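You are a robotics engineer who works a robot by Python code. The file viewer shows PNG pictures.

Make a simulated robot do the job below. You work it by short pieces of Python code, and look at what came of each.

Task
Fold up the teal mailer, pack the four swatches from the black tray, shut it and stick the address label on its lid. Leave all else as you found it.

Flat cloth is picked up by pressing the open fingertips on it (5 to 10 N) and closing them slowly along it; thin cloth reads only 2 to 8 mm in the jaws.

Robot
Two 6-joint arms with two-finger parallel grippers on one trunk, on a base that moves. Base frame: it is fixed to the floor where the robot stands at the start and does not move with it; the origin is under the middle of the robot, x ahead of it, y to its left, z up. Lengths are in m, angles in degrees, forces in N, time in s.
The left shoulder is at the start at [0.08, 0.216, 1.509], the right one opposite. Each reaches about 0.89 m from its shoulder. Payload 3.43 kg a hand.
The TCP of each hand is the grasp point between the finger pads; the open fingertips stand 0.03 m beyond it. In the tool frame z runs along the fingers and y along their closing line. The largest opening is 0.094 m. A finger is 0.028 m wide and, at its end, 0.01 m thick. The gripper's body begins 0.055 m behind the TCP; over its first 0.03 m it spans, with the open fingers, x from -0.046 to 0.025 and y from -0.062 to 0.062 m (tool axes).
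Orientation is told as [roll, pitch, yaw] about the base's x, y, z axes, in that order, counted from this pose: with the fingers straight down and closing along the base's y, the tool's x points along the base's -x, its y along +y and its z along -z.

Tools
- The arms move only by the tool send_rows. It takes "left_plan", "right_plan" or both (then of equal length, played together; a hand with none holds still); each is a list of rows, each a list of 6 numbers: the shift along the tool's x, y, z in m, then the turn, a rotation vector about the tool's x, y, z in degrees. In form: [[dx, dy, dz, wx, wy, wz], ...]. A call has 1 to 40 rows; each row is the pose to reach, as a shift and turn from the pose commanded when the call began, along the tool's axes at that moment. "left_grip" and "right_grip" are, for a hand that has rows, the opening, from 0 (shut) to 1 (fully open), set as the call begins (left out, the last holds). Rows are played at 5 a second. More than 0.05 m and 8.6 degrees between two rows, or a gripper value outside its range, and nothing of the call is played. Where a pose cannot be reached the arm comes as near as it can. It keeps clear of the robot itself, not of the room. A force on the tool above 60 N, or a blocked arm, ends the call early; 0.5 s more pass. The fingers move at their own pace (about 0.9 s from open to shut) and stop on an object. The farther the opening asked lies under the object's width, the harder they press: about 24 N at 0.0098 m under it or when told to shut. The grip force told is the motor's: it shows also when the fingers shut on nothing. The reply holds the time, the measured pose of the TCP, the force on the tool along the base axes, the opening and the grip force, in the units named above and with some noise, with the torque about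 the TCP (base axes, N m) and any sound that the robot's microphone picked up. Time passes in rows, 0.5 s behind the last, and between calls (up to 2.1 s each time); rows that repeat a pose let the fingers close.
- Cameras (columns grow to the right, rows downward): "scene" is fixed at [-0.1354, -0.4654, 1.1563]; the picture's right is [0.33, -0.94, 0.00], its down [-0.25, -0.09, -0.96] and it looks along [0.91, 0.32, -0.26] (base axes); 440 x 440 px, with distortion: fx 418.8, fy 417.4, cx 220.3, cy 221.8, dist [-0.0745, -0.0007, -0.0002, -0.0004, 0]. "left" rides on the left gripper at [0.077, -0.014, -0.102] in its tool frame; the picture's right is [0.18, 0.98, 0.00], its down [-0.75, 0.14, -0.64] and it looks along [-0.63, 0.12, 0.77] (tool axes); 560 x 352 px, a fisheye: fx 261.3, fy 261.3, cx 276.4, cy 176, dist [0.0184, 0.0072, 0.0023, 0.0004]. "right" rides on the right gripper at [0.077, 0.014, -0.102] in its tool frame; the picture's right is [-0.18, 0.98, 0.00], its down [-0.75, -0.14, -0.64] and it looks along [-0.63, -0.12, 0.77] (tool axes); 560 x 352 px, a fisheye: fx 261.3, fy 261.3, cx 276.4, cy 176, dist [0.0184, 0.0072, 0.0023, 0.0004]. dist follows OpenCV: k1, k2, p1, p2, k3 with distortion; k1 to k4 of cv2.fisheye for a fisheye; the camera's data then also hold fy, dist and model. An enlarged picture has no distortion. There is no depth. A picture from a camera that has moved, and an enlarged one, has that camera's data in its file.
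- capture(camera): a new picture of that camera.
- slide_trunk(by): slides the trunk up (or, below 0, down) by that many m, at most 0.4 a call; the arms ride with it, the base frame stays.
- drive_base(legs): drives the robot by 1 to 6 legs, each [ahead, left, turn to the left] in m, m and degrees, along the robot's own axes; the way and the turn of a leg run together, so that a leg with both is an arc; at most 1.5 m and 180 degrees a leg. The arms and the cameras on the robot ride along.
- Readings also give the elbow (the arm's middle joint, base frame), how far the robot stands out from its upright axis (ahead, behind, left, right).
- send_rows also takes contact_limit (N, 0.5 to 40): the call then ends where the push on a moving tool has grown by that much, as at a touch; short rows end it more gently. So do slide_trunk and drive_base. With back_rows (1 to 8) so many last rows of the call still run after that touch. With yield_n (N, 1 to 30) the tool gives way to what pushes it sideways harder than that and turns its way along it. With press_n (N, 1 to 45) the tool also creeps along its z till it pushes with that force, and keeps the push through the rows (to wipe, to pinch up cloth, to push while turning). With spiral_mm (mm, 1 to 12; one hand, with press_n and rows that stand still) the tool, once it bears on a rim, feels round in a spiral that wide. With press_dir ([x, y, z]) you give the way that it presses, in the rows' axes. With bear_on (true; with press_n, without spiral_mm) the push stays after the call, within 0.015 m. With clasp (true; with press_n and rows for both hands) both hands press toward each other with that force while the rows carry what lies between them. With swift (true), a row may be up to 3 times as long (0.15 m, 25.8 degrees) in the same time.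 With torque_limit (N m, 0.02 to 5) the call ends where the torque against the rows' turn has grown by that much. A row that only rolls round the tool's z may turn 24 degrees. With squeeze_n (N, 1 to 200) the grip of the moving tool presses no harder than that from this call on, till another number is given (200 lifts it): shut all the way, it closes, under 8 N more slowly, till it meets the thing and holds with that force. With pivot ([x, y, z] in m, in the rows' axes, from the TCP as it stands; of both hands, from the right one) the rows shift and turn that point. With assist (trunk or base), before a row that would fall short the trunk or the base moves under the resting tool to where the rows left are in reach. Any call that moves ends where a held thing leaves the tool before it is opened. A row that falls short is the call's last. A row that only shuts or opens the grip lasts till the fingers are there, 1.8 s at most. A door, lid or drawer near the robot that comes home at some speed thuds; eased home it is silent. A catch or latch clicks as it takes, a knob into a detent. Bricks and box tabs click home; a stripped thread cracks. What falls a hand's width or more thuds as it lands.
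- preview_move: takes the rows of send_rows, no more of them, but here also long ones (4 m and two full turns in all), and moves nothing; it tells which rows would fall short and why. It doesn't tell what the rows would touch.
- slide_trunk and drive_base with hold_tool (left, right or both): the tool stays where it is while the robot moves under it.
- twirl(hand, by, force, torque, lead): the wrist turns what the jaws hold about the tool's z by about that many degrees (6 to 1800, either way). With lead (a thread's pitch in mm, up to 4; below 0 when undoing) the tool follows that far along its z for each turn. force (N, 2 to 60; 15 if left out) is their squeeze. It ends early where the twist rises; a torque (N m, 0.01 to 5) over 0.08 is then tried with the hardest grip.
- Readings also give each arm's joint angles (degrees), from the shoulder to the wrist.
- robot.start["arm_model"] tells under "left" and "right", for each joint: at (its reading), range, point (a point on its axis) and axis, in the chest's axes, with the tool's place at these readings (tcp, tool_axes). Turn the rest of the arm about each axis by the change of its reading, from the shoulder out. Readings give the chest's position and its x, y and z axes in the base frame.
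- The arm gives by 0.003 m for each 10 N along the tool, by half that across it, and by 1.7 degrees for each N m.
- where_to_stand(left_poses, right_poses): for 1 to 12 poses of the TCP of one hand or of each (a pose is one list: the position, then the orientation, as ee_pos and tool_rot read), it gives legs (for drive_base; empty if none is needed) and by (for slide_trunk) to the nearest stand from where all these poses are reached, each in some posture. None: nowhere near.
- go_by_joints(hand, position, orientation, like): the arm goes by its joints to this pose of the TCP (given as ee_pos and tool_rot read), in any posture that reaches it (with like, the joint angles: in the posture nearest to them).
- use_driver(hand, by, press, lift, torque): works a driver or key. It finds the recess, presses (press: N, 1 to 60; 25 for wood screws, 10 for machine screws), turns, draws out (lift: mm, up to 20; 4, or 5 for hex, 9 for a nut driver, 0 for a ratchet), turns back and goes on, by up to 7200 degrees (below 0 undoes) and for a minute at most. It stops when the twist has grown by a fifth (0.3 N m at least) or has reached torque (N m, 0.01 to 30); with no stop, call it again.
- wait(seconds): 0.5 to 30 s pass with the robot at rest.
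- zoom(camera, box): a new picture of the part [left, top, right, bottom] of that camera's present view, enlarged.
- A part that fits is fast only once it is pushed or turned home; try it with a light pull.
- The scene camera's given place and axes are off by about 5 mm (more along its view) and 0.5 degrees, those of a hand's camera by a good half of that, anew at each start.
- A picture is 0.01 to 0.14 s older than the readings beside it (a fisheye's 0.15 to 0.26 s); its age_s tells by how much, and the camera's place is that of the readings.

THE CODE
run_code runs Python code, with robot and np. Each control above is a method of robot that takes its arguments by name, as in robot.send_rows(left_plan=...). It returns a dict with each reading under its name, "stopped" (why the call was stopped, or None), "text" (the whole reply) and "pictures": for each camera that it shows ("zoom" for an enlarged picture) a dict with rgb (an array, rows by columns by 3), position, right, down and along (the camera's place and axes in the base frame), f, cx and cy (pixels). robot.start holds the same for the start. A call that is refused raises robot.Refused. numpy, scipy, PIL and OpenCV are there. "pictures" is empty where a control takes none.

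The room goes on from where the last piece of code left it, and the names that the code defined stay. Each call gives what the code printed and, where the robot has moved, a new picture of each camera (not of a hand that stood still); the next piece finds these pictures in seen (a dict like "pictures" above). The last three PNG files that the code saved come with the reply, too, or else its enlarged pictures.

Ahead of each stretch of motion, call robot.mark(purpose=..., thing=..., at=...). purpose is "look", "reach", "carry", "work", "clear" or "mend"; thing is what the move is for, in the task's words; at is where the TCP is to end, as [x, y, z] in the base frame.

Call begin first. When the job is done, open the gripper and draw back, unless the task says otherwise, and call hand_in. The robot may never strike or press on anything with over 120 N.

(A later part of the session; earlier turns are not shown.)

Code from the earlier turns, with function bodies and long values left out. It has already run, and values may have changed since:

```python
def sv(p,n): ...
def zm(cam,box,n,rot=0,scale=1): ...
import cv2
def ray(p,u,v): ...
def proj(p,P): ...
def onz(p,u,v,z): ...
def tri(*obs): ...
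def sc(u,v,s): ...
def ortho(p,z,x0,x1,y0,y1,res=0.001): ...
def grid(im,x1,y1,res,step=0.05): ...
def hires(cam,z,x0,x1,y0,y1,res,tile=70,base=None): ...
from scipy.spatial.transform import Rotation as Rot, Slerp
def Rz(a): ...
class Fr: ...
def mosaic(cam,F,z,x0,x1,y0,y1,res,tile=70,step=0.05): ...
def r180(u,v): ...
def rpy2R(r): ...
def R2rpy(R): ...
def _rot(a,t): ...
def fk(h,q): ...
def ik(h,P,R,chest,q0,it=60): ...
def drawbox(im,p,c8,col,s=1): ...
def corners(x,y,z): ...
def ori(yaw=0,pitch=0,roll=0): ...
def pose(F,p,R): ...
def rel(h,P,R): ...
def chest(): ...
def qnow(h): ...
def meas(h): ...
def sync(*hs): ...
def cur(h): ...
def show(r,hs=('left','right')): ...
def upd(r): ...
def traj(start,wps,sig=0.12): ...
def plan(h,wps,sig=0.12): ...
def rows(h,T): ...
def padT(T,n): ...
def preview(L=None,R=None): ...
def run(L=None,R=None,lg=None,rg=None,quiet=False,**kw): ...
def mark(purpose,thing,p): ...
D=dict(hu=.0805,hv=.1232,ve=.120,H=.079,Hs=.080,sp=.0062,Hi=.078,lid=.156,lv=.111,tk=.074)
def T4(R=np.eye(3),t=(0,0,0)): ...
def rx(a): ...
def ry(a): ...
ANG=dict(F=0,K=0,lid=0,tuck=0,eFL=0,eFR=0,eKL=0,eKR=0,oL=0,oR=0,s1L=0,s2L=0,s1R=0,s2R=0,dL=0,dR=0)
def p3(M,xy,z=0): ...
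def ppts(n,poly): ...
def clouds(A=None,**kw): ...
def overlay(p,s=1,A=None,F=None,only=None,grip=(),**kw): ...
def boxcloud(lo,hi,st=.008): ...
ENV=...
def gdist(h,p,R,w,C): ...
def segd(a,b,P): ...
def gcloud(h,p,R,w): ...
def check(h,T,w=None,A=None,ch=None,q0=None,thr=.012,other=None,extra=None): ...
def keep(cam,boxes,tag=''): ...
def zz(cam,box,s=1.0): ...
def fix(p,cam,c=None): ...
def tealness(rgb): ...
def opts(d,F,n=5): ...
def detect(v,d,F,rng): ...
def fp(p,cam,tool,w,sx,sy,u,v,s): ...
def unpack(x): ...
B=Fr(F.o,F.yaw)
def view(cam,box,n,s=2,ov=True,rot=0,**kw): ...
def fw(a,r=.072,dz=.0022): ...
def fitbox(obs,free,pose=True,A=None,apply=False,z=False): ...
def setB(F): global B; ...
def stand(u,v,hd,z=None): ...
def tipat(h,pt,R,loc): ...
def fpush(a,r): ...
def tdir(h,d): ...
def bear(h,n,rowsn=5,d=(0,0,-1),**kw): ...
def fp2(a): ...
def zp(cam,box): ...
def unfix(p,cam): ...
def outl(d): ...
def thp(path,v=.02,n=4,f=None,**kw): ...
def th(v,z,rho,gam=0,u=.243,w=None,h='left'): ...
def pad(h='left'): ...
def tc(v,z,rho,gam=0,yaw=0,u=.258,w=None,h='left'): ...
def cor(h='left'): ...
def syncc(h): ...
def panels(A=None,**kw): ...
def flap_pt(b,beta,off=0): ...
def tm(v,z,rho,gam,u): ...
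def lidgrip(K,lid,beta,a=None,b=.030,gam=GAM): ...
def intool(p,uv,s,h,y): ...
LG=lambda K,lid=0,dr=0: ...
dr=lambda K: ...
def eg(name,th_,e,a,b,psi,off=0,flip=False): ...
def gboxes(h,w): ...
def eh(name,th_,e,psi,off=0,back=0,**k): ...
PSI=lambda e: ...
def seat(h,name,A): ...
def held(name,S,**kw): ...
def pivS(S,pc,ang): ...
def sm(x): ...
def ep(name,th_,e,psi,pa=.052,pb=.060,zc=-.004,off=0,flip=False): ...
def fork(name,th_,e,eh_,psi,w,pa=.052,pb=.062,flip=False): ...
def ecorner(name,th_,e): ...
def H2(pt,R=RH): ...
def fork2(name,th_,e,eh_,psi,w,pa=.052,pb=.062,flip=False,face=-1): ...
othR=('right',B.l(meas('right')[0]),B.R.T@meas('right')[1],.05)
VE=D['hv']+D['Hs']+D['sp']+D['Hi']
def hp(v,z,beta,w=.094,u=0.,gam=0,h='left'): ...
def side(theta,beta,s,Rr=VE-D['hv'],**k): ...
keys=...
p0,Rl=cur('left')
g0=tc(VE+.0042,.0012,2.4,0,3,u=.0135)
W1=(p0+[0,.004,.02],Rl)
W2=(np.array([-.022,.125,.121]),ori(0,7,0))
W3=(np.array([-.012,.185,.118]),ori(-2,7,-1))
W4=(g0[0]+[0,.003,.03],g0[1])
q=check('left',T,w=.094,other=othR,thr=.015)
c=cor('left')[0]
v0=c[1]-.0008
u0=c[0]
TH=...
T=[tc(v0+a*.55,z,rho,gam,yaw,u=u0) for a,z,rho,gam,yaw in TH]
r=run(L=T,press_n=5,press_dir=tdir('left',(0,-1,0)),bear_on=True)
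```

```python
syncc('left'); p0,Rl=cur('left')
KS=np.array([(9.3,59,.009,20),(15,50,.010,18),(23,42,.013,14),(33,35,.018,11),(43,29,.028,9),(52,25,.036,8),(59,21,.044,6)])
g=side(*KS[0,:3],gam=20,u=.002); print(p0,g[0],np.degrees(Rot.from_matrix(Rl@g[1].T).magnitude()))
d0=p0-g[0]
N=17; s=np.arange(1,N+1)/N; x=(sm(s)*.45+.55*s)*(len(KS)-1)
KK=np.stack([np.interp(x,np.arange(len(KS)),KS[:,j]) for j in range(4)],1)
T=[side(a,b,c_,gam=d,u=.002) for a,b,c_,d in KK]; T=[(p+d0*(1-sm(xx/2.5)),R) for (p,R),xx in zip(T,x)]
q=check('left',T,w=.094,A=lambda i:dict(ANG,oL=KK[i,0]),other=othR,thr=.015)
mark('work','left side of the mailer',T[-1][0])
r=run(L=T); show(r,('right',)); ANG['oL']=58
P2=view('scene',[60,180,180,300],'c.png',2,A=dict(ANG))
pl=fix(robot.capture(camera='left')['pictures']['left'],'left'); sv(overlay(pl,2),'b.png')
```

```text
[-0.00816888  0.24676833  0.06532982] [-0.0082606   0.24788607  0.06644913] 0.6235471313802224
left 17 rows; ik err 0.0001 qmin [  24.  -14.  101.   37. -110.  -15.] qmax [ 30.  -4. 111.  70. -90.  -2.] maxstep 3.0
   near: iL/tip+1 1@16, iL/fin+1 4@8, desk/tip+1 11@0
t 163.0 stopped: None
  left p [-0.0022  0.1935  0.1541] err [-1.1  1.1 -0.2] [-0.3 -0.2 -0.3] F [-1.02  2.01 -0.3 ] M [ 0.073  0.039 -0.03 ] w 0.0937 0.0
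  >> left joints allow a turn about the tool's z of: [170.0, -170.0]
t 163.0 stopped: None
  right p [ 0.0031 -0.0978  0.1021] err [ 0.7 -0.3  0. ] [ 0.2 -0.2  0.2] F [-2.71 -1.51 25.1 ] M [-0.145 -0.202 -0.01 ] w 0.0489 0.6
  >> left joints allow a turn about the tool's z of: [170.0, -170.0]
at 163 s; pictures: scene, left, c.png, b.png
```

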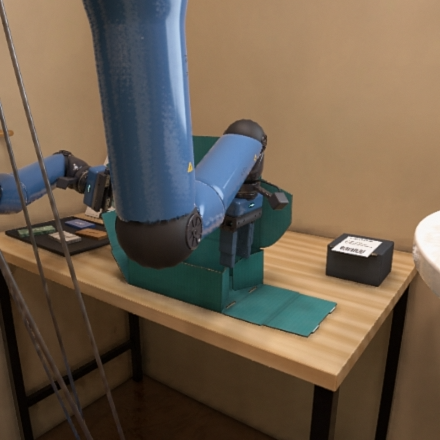

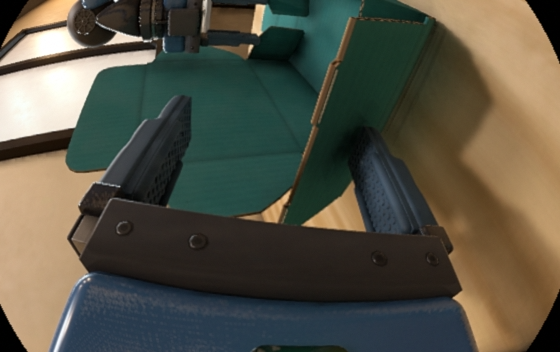

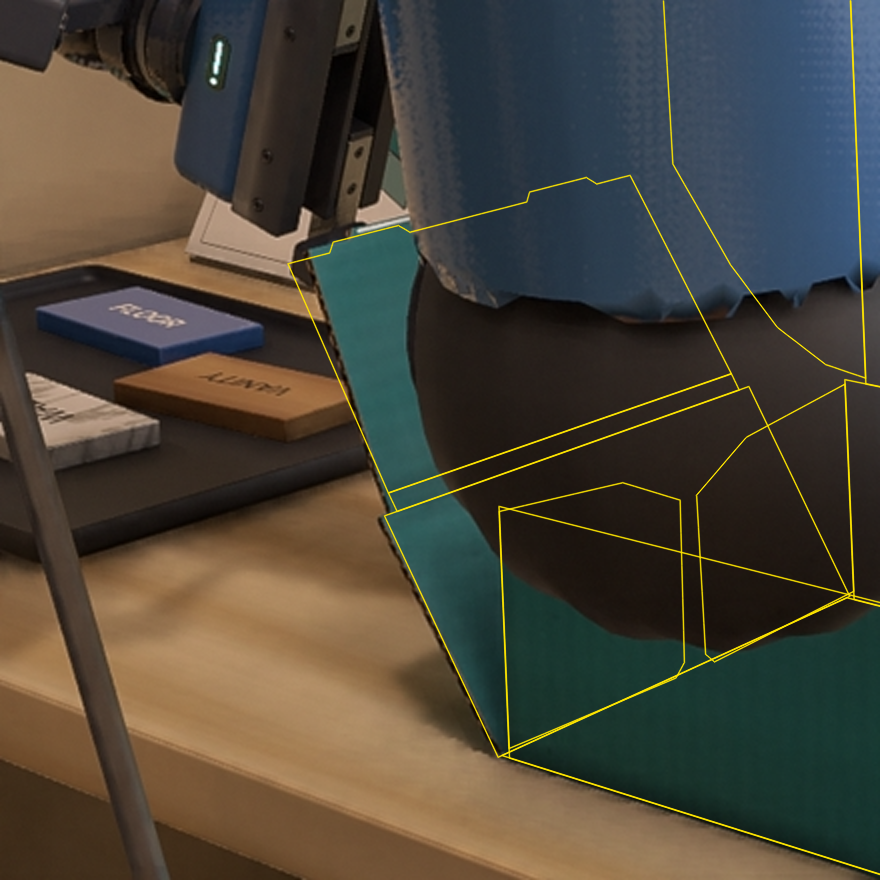

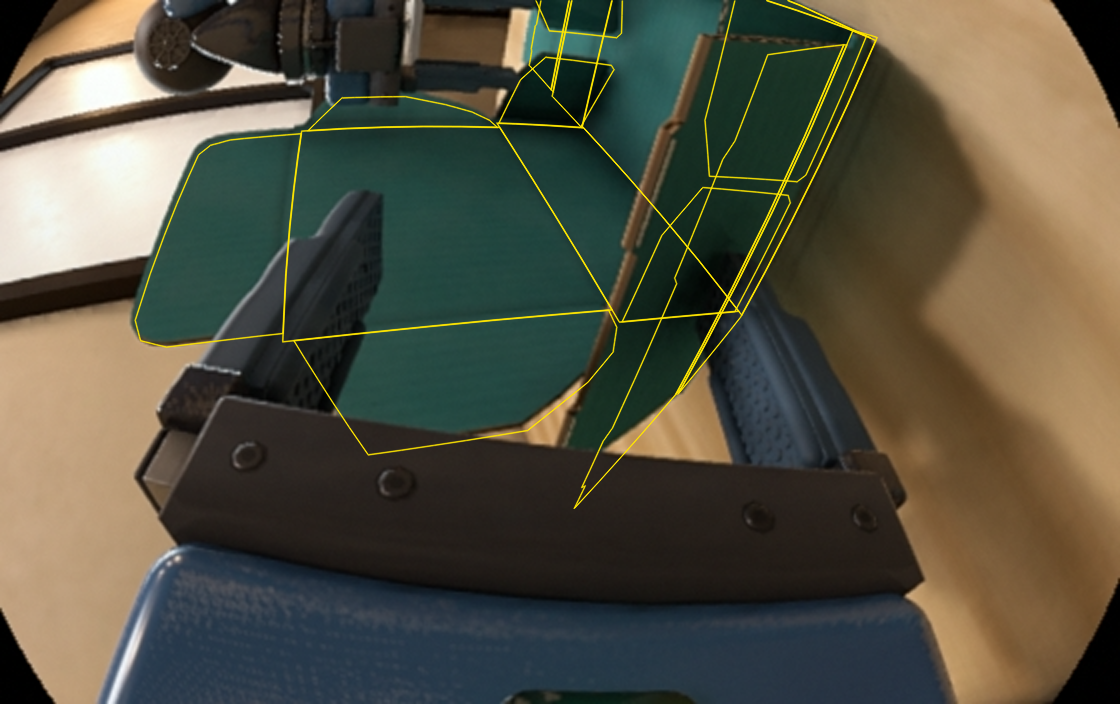

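```python
P3=view('left',[120,100,340,260],'a.png',2,A=dict(ANG),only=['dL','lid','K','tuck'])
P4=view('left',[40,0,420,260],'b.png',2,A=dict(ANG),only=['dL','lid','K','tuck'])
```

```text
at 163 s; pictures: a.png, b.png
```

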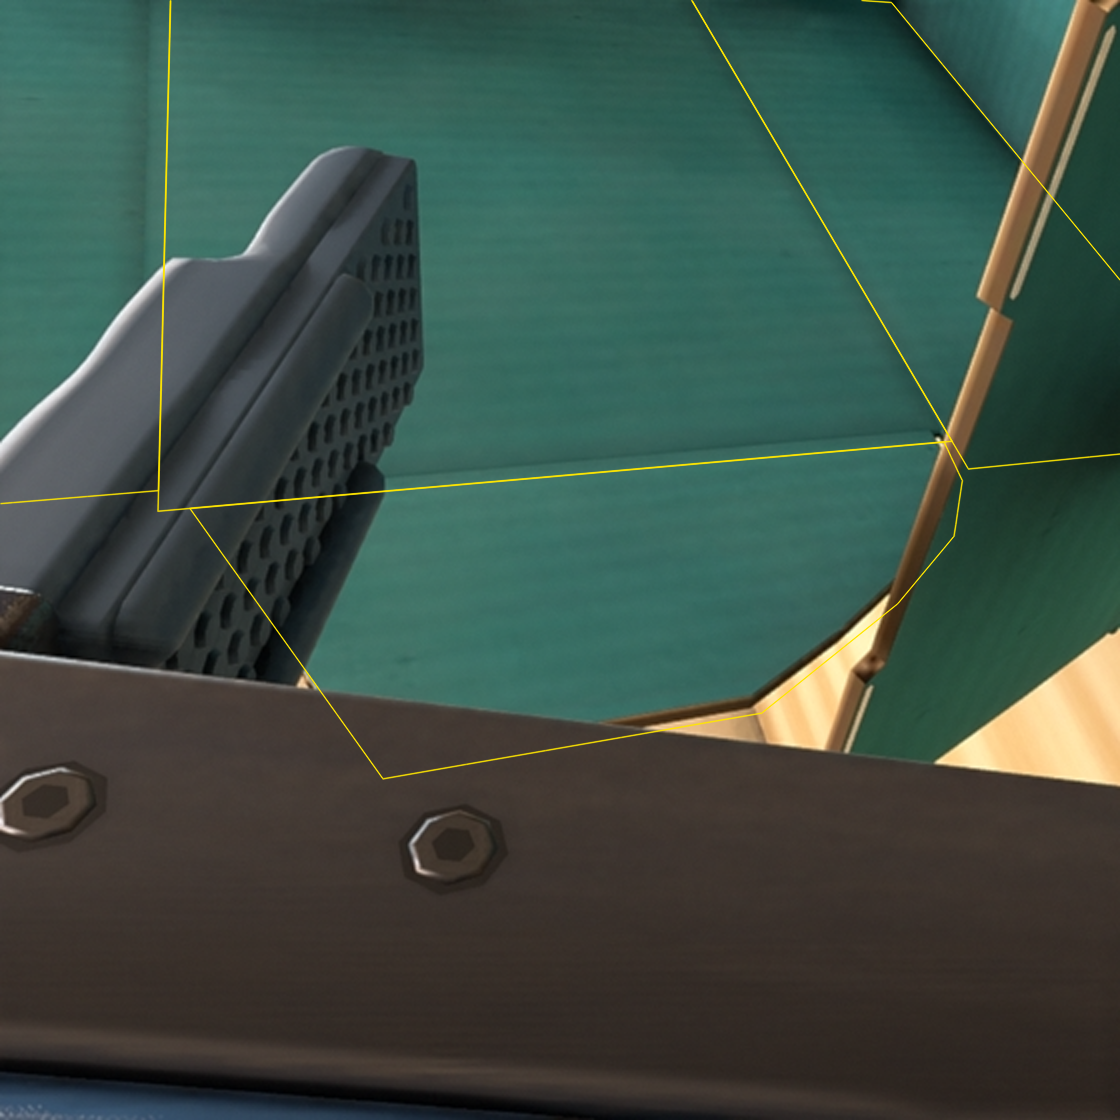

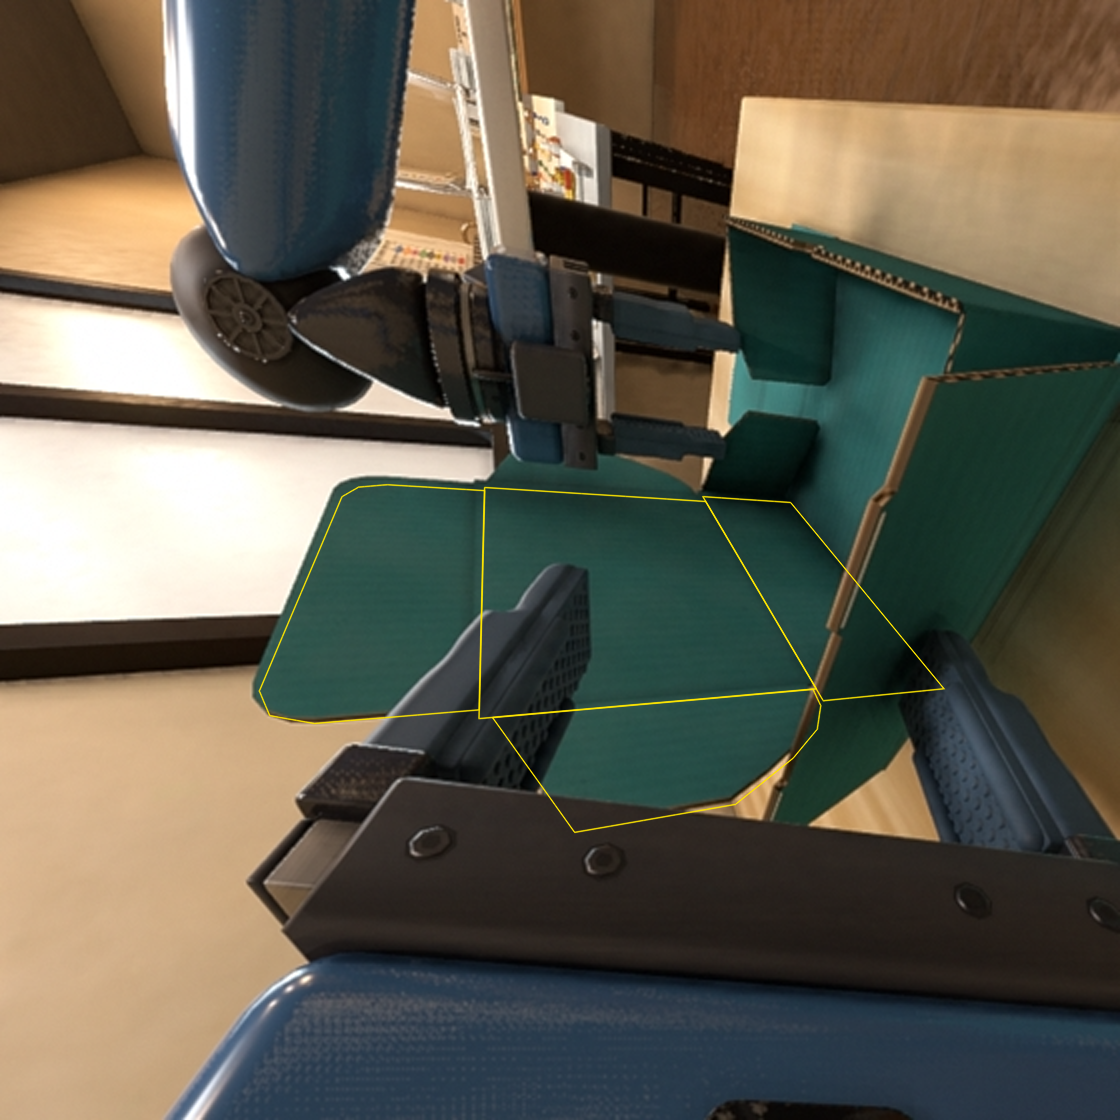

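```python
syncc('right'); p0,Rr=cur('right')
mark('work','front and back walls of the mailer',p0+[0,0,.008])
T=[(p0+np.array([0.0003,0,z]),Rr) for z in (.005,.008,.008,.008,.008)]
r=run(R=T,rg=.0665/.094,press_n=15,press_dir=tdir('right',(0,0,-1)),bear_on=True); show(r,('left',))
ANG.update(F=85.3,K=85.3,lid=1)
P4=view('left',[40,0,420,260],'b.png',2,A=dict(ANG),only=['dL','lid','K','tuck','F','eKR','eFR'])
P3=view('right',[160,30,420,210],'a.png',1.5,A=dict(ANG),grip=('right',),only=['eFR','F','eKR','base'])
```

```text
t 164.1 stopped: None
  right p [ 0.0039 -0.0962  0.1061] err [0.1 1.  3.5] [-0.1  0.3  0.1] F [-2.62  1.81 16.6 ] M [ 0.02  -0.078  0.02 ] w 0.0647 0.0
  >> right joints allow a turn about the tool's z of: [240.0, -90.0]
t 164.1 stopped: None
  left p [-0.0012  0.1929  0.1546] err [-0.   0.5  0.3] [-0.3 -0.1 -0.3] F [ 0.05  0.22 -0.2 ] M [0.029 0.007 0.   ] w 0.0937 0.1
  >> right joints allow a turn about the tool's z of: [240.0, -90.0]
at 164 s; pictures: scene, right, b.png, a.png
```

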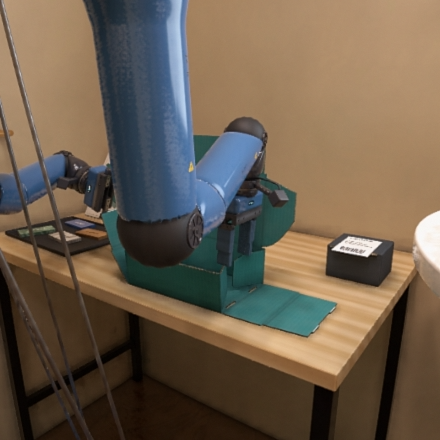

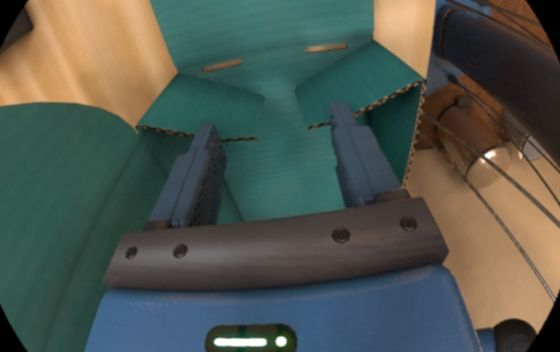

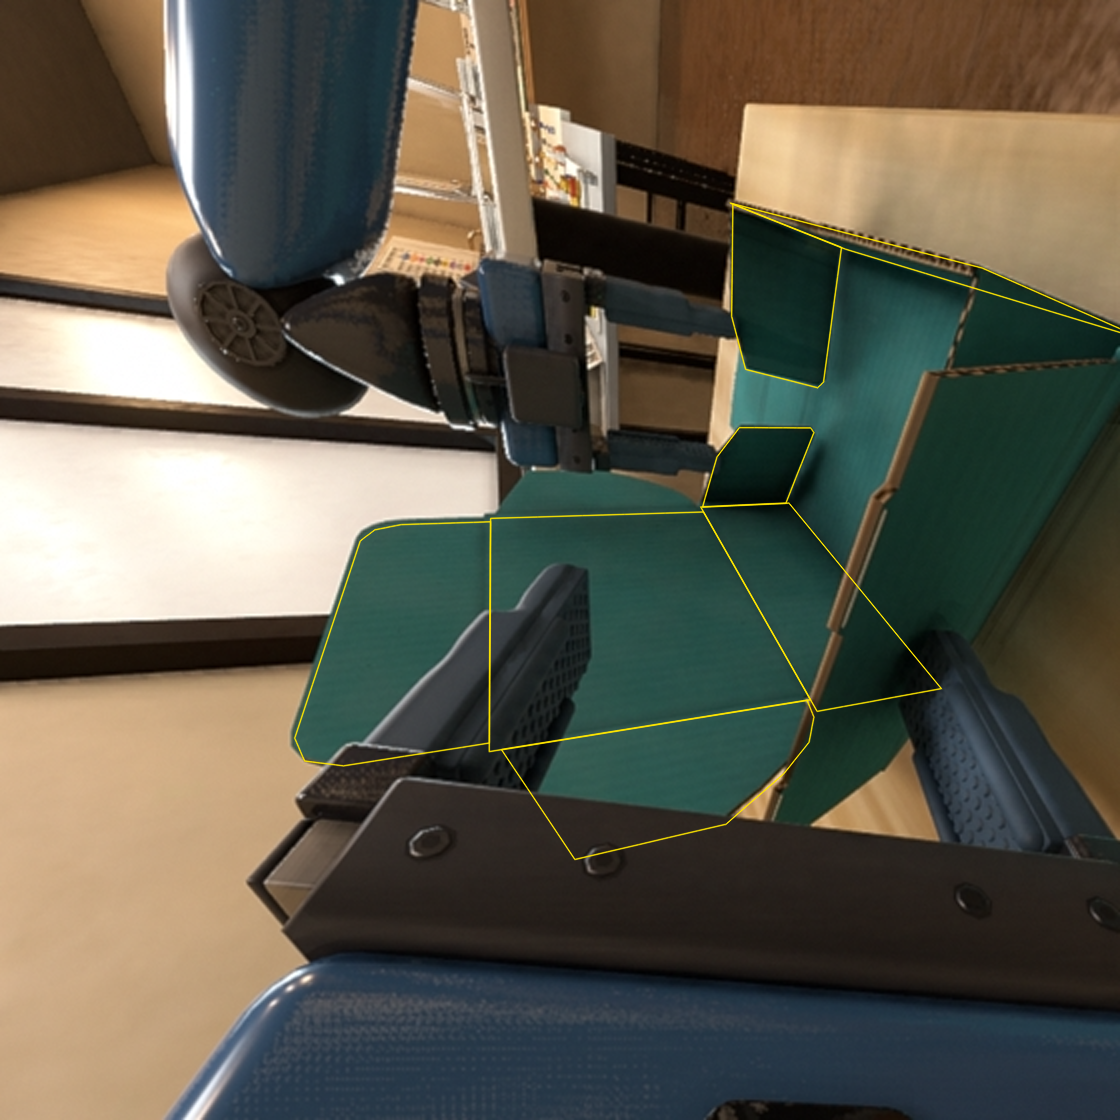

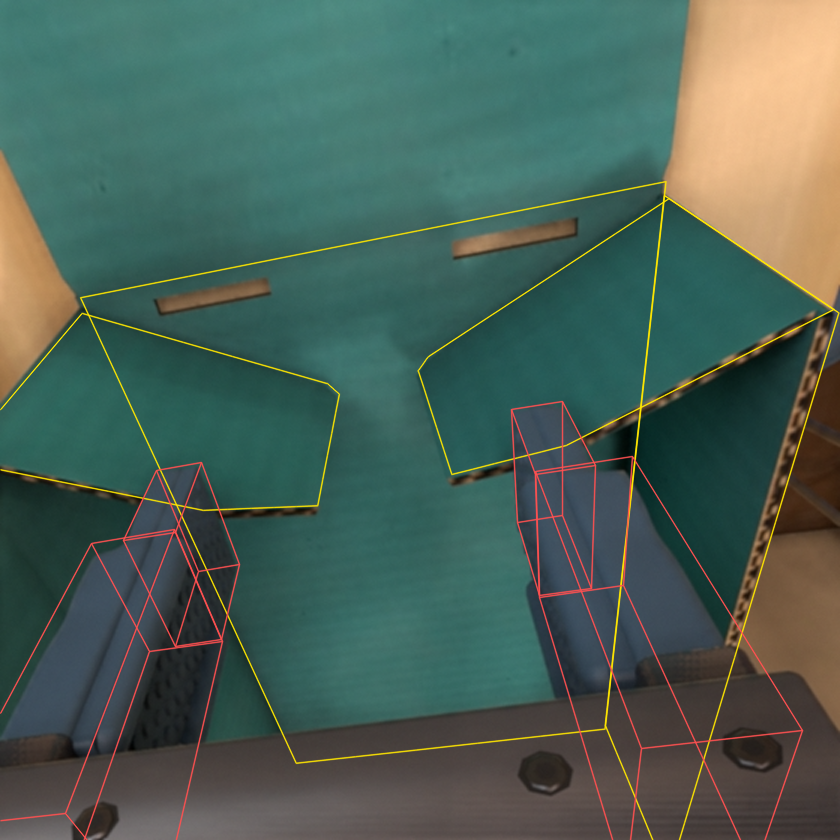

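```python
othR=('right',B.l(meas('right')[0]),B.R.T@meas('right')[1],.065)
sync('left')
W=[(*side(70,13,.052,gam=4,u=.001),.06,25),(*side(80,4,.062,gam=2,u=.001),.06,25),(*hp(.1255,.088,-4,u=.001),.06,25),(*hp(.1230,.072,-5,u=.001),.05,25),(*hp(.1232,.058,-4,u=.001),.05,25),
   (*hp(.1238,.044,8,u=.001),.05,28),(*hp(.124,.037,23,u=.001),.05,28),(*hp(.124,.032,38,u=.001),.05,28),(*hp(.124,.028,51,u=.001),.05,28)]
T=plan('left',W,sig=.13)
def AofT(T,w=.094):
    out=[]
    for p,R in T:
        O=p+R@[0,w/2,.03]; I=p+R@[0,-w/2,.03]
        th_=min(90,np.degrees(np.arctan2(O[2]-.0015,O[1]-.1222))); ph=0
        if I[2]<.16 and th_>85: ph=max(0,np.degrees(np.arctan2(.1185-I[1],I[2]-.081)))+2
        out.append(dict(ANG,oL=th_,s1L=ph/2,s2L=ph/2))
    return out
AA=AofT(T)
q=check('left',T,w=.094,A=lambda i:AA[i],other=othR,thr=.02)
for (p,R),a in zip(T,AA): print((p+R@[0,.047,.03]).round(4),(p+R@[0,-.047,.03]).round(4),round(a['oL']),round(2*a['s1L']))
preview(L=T)
```

```text
left 20 rows; ik err 0.0001 qmin [  -1.   -5.   70.   39. -110.  -18.] qmax [ 25.   2. 105.  89. -96.   8.] maxstep 6.0
   near: iL/tip-1 -5@13, iL/tip+1 1@1, oL/tip+1 1@7, sL/tip+1 1@5, eFL/tip+1 5@7, eKL/tip+1 6@7, iL/fin-1 16@18, oL/fin+1 17@19, iL/fin+1 18@0
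[0.0018 0.1777 0.1004] [0.0016 0.1465 0.189 ] 61 0
[0.0014 0.1669 0.1009] [0.0012 0.1415 0.1914] 66 0
[0.0011 0.1545 0.1003] [0.001  0.1367 0.1926] 72 0
[0.001  0.1438 0.0978] [0.001  0.1338 0.1913] 77 0
[0.001  0.1345 0.0937] [0.001  0.1324 0.1876] 82 0
[0.001  0.1276 0.0876] [0.001  0.132  0.1815] 86 0
[0.001  0.1244 0.0792] [0.001  0.1316 0.1729] 88 0
[0.001  0.1233 0.0695] [0.001  0.1308 0.1632] 89 0
[0.001  0.1232 0.06  ] [0.001  0.1283 0.1538] 89 2
[0.001  0.1233 0.0522] [0.001  0.1217 0.1462] 89 2
[0.001  0.1236 0.0461] [0.001  0.113  0.1395] 88 7
[0.001  0.1237 0.0419] [0.001  0.1042 0.1339] 88 17
[0.001  0.1238 0.0391] [0.001  0.0955 0.1288] 88 28
[0.001  0.1239 0.0368] [0.001  0.0871 0.1233] 87 39
[0.001  0.124  0.0347] [0.001  0.0789 0.1172] 87 50
[0.001  0.124  0.0328] [0.001  0.0712 0.1106] 87 60
[0.001  0.124  0.0311] [0.001  0.0639 0.1034] 86 70
[0.001  0.1241 0.0294] [0.001  0.0574 0.0956] 86 79
[0.001  0.124  0.0283] [0.001  0.0526 0.0894] 86 85
[0.001 0.124 0.028] [0.001  0.0509 0.0872] 86 87
preview 20 every row is in reach
at 164 s; pictures: scene
```

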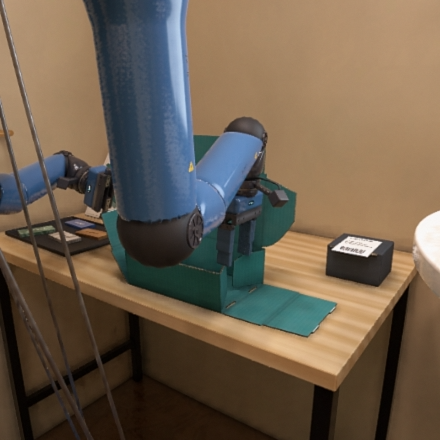

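```python
mark('work','left side of the mailer',T[-1][0])
r=run(L=T[:11]); show(r,('right',)); ANG.update(oL=89,s1L=3,s2L=3); Trest=T[11:]
pl=fix(robot.capture(camera='left')['pictures']['left'],'left'); sv(overlay(pl,2),'b.png')
P2=view('scene',[60,180,180,300],'c.png',2,A=dict(ANG))
```

```text
t 167.3 stopped: None
  left p [-0.0002  0.1473  0.096 ] err [-1.2 -0.8 -0.1] [-0.3 -0.2  0.2] F [ 0.55  1.07 -0.3 ] M [-0.015  0.058  0.01 ] w 0.0937 0.0
  >> left joints allow a turn about the tool's z of: [150.0, -180.0]
t 167.3 stopped: None
  right p [ 0.0039 -0.0963  0.1062] err [ 0.  -0.1  0.1] [-0.   0.1  0. ] F [-1.19  2.28 14.6 ] M [ 0.025 -0.097  0.04 ] w 0.0648 0.0
  >> left joints allow a turn about the tool's z of: [150.0, -180.0]
at 167 s; pictures: scene, left, b.png, c.png
```

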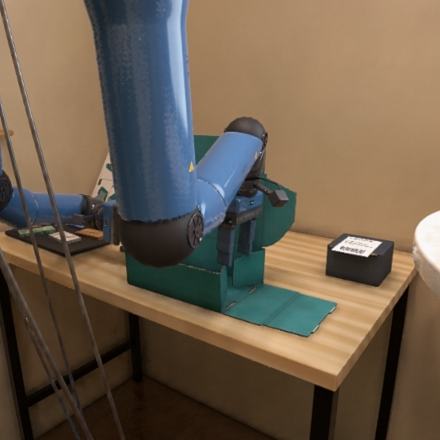

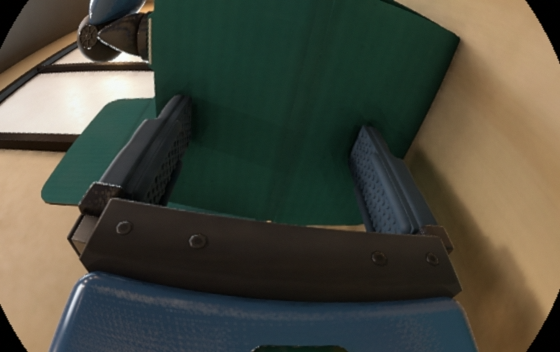

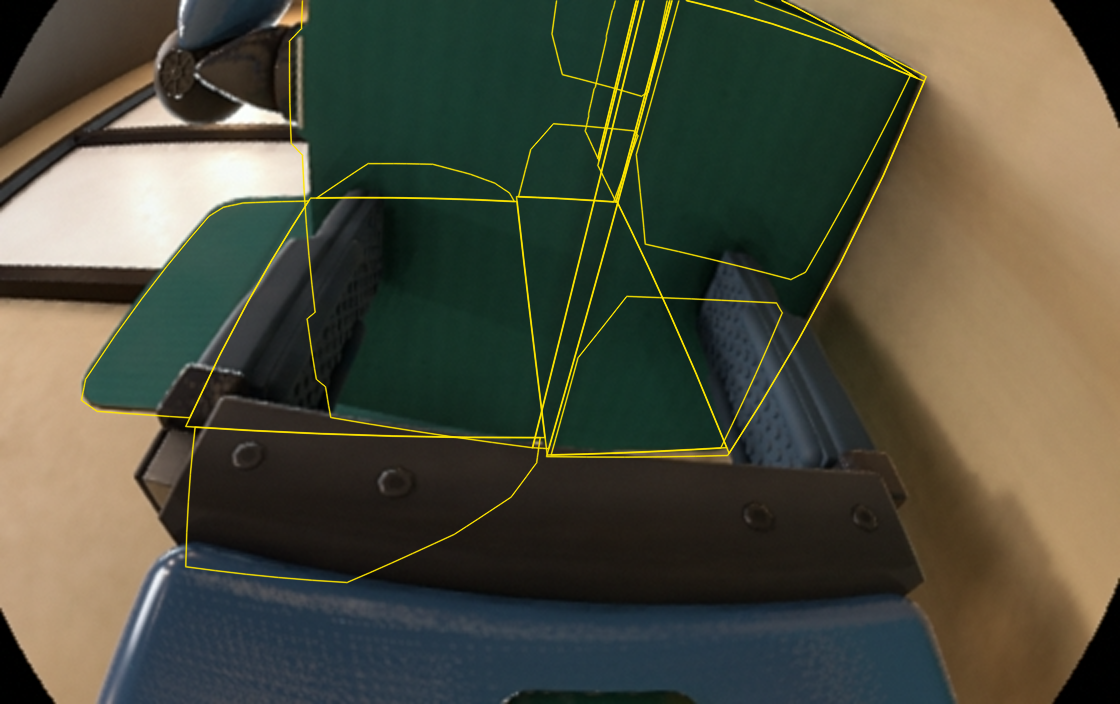

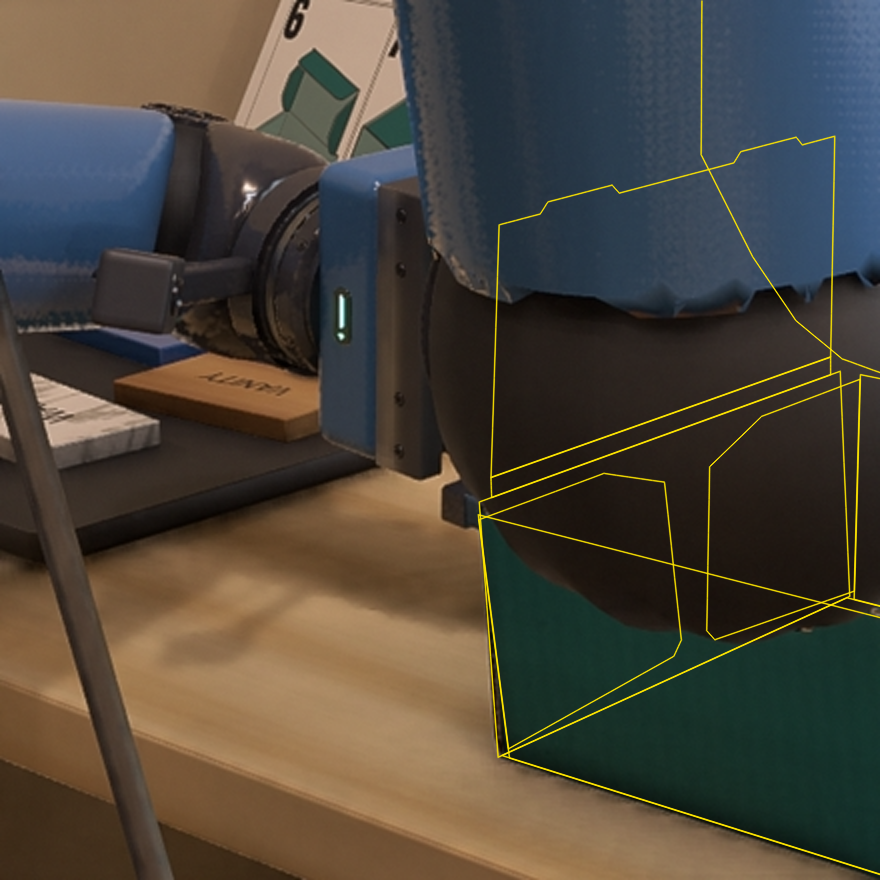

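```python
r=run(L=Trest); show(r,('right',)); ANG.update(oL=89,s1L=44,s2L=44)
pl=fix(robot.capture(camera='left')['pictures']['left'],'left'); sv(cv2.resize(pl['rgb'],None,fx=2,fy=2,interpolation=cv2.INTER_CUBIC),'b.png')
P3=view('left',[150,0,430,200],'a.png',2,A=dict(ANG),only=['oL','sL','iL','F'])
P2=view('scene',[95,225,185,315],'c.png',2,A=dict(ANG),only=['oL','sL','iL','F'])
```

```text
t 169.5 stopped: None
  left p [-0.0004  0.1057  0.0821] err [-1.4 -0.7  1.2] [-0.2 -0.2  0.1] F [-1.6 -0.2  1.7] M [-0.128 -0.022 -0.07 ] w 0.0937 0.1
  >> left joints allow a turn about the tool's z of: [180.0, -160.0]
t 169.5 stopped: None
  right p [ 0.0039 -0.0963  0.1062] err [ 0.  -0.1  0.1] [ 0.1  0.  -0.1] F [-0.61  2.84 14.7 ] M [ 0.037 -0.104  0.04 ] w 0.0649 0.0
  >> left joints allow a turn about the tool's z of: [180.0, -160.0]
at 170 s; pictures: scene, left, b.png, a.png, c.png
```

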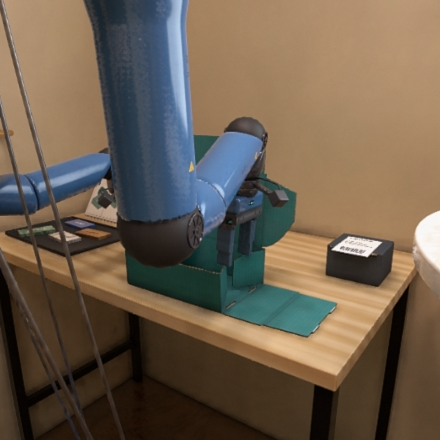

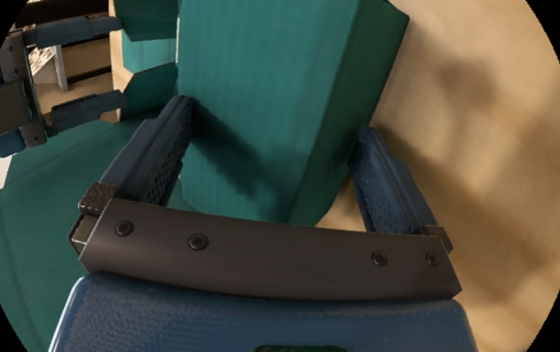

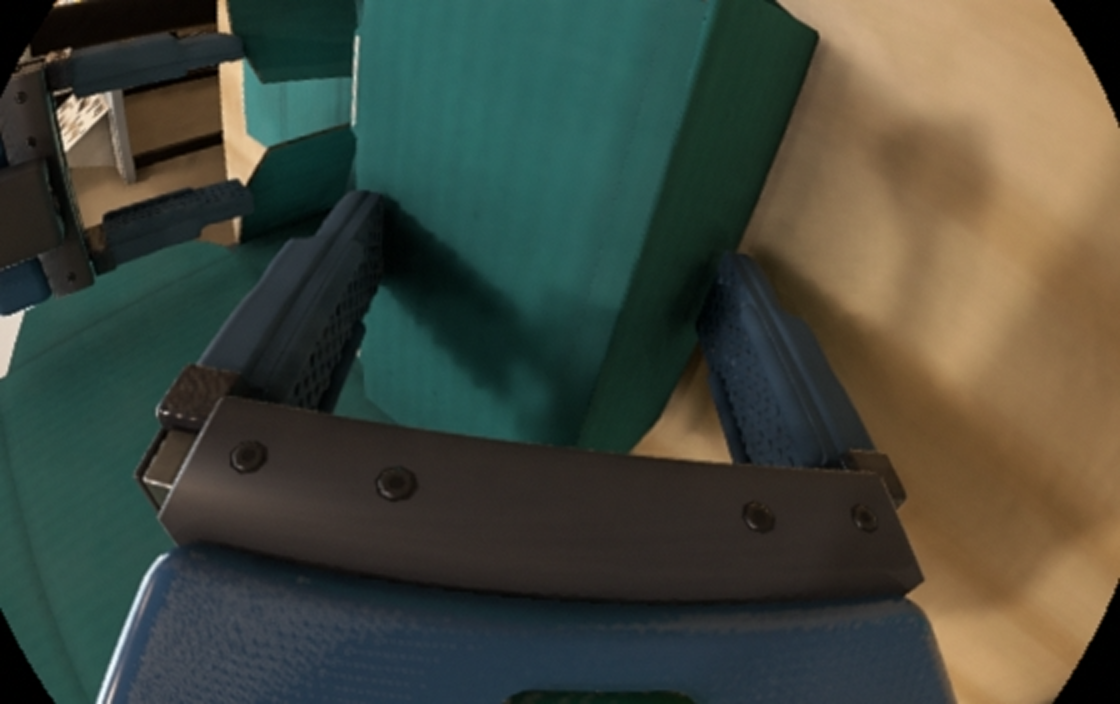

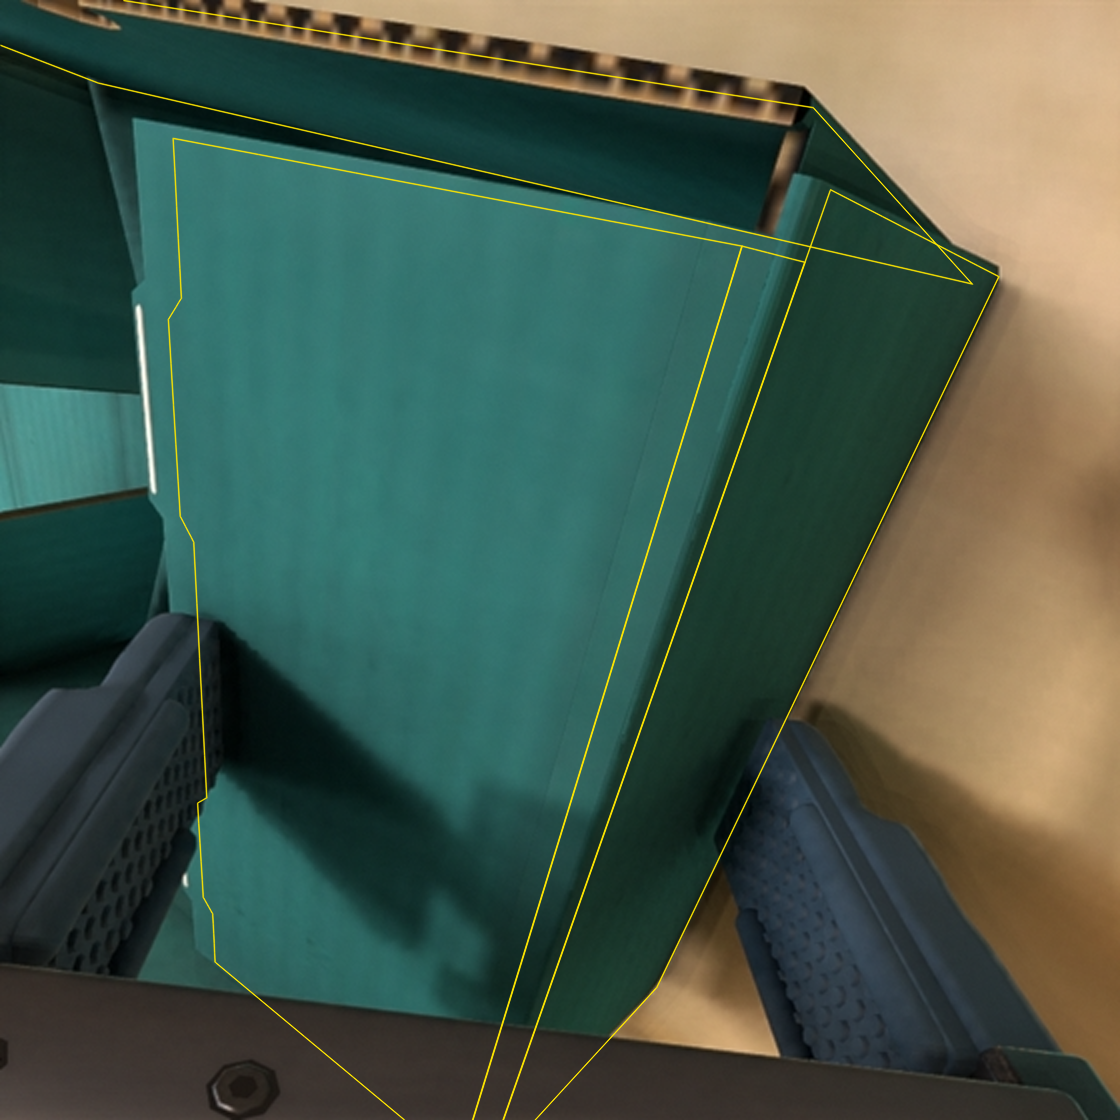

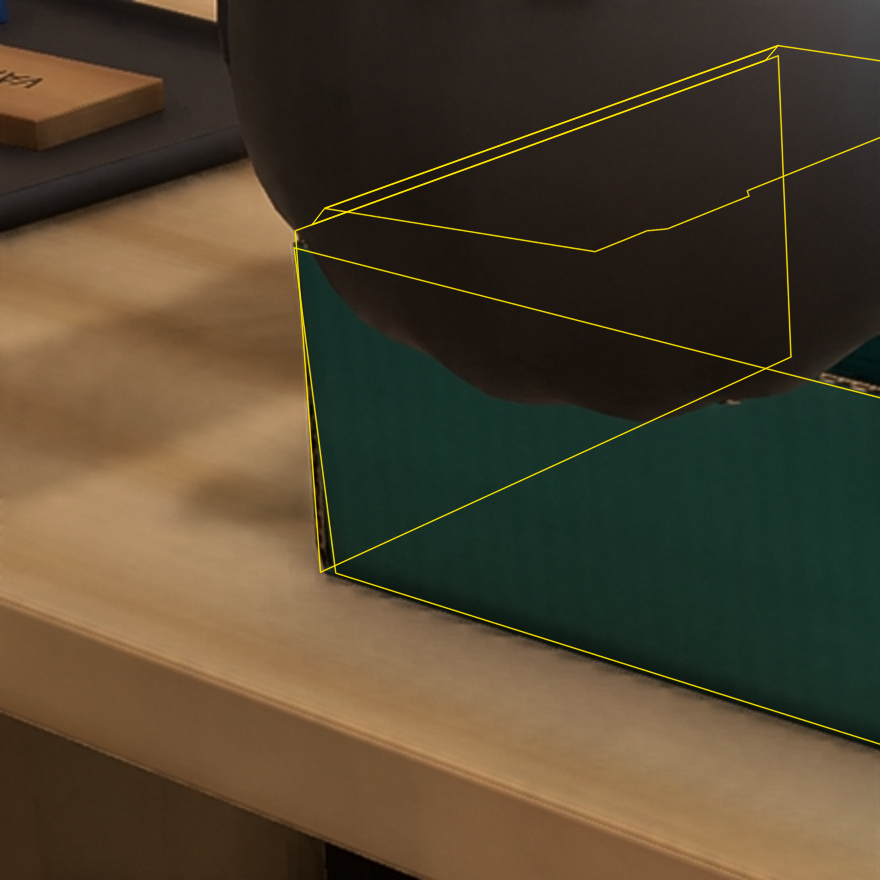

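```python
sync('left'); p0,Rl=cur('left'); print(pad('left'))
def cc(be,d,w_,v=.1228,h='left',u=0.): return hp(v,.08-d,be,w_,u=u,h=h)
T=plan('left',[(*cc(58,.050,.074),.03,12)],sig=.08); print(len(T),T[-1][0])
mark('work','left inner wall of the mailer',cc(90,.066,.013,.1242)[0])
r=run(L=T,lg=0,squeeze_n=4.5); show(r,('right',)); print(pad('left'))
pl=fix(robot.capture(camera='left')['pictures']['left'],'left'); sv(overlay(pl,2,A=dict(ANG,oL=90,s1L=90,s2L=12),only=['oL','sL','iL','F']),'b.png')
```

```text
[-0.00027393  0.12300326  0.02927124]
5 [0.         0.1073198  0.07504846]
t 171.8 stopped: None
  left p [0.001  0.1062 0.0738] err [ 1.  -1.1 -1.2] [-0.1  0.3  0.2] F [-0.56 -0.24  1.8 ] M [-0.104  0.005 -0.04 ] w 0.0795 1.1
  >> left joints allow a turn about the tool's z of: [180.0, -160.0]
t 171.8 stopped: None
  right p [ 0.004  -0.0964  0.1062] err [ 0.  -0.2  0.1] [0.1 0.  0. ] F [-0.01  2.89 13.5 ] M [ 0.003 -0.051  0.   ] w 0.0648 0.1
  >> left joints allow a turn about the tool's z of: [180.0, -160.0]
[0.00067147 0.12394964 0.02729371]
at 172 s; pictures: scene, left, b.png
```

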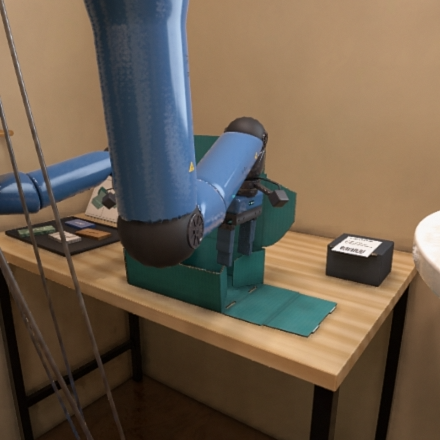

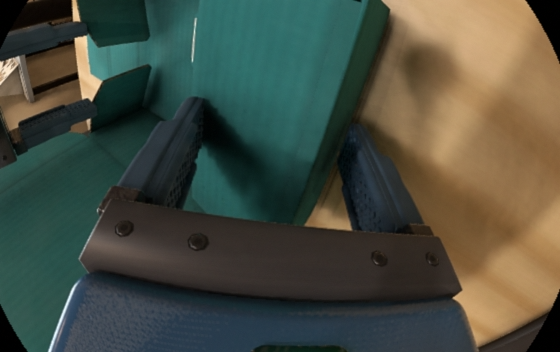

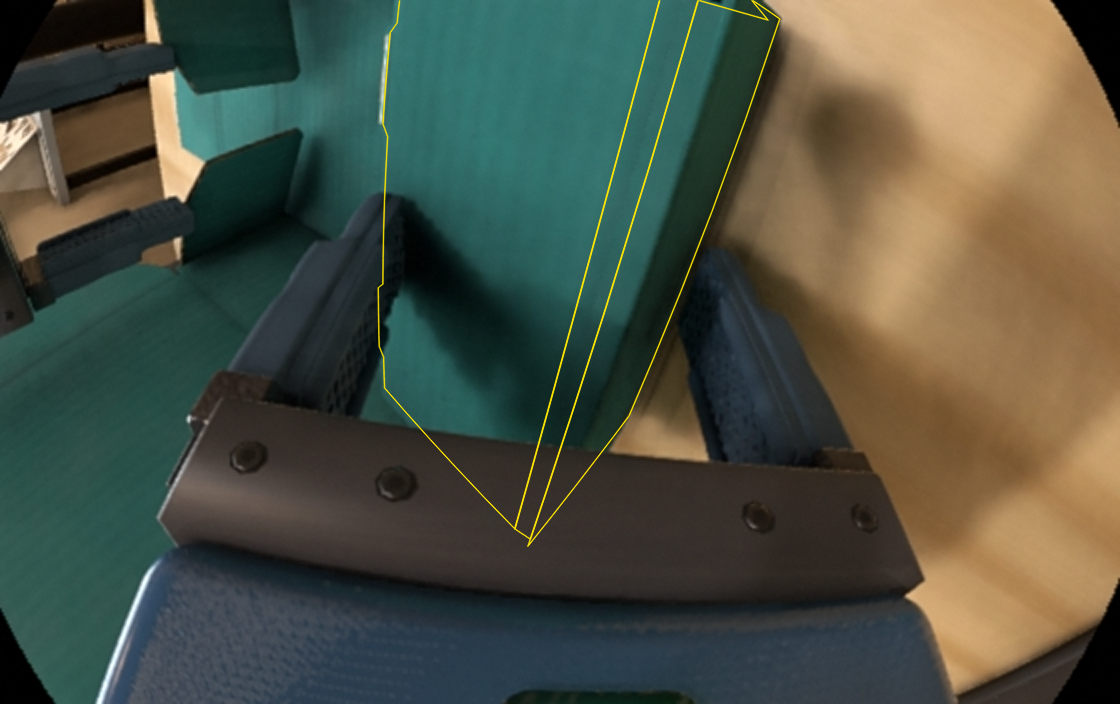

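```python
r=robot.capture(camera='left'); print(r.keys()); print(r['text'][:600])
P3=view('left',[150,0,430,200],'a.png',2,A=dict(ANG,oL=89,s1L=90,s2L=12),only=['oL','sL','iL','F'],grip=('left',))
```

```text
dict_keys(['stopped', 'text', 'taken', 'pictures'])
taken
at 172 s; pictures: a.png
```

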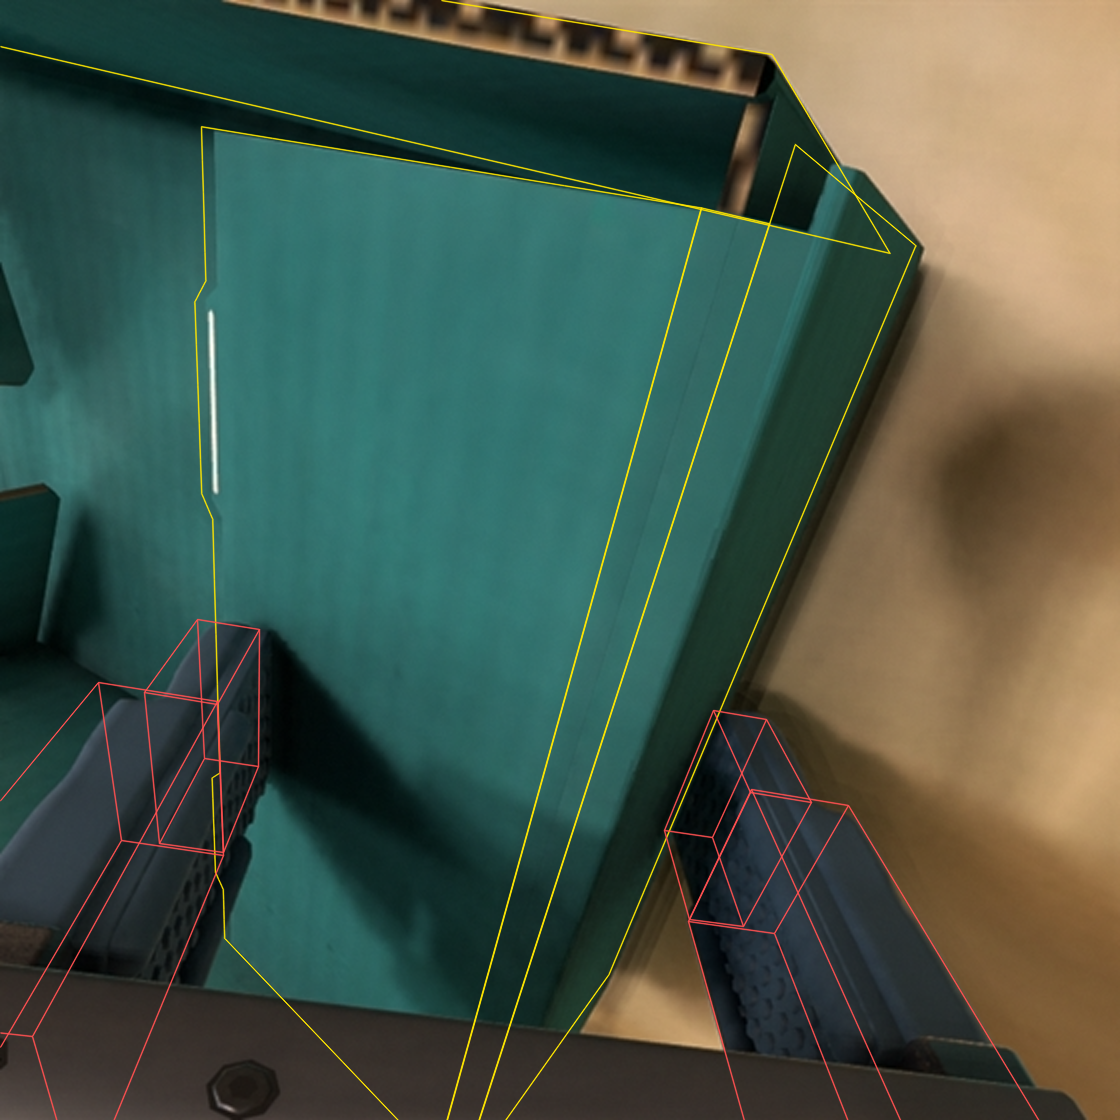

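```python
r=upd(robot.wait(seconds=.5)); show(r); print(pad('left'))
P3=view('left',[150,0,430,200],'a.png',1.5,A=dict(ANG,oL=89,s1L=90,s2L=12),only=['oL','sL','iL','F'],grip=('left',))
```

```text
t 172.8 stopped: None
  left p [0.0013 0.1067 0.0733] err [ 1.3 -0.6 -1.7] [-0.1  0.2 -0. ] F [0.02 2.38 0.7 ] M [ 0.027 -0.065 -0.01 ] w 0.073 3.6
  right p [ 0.0039 -0.0963  0.1062] err [ 0.  -0.1  0.1] [-0.   0.1 -0.1] F [-1.04 -0.37 14.7 ] M [ 0.012 -0.09  -0.01 ] w 0.0649 0.0
[0.00111005 0.12168331 0.02852039]
at 173 s; pictures: scene, left, a.png
```

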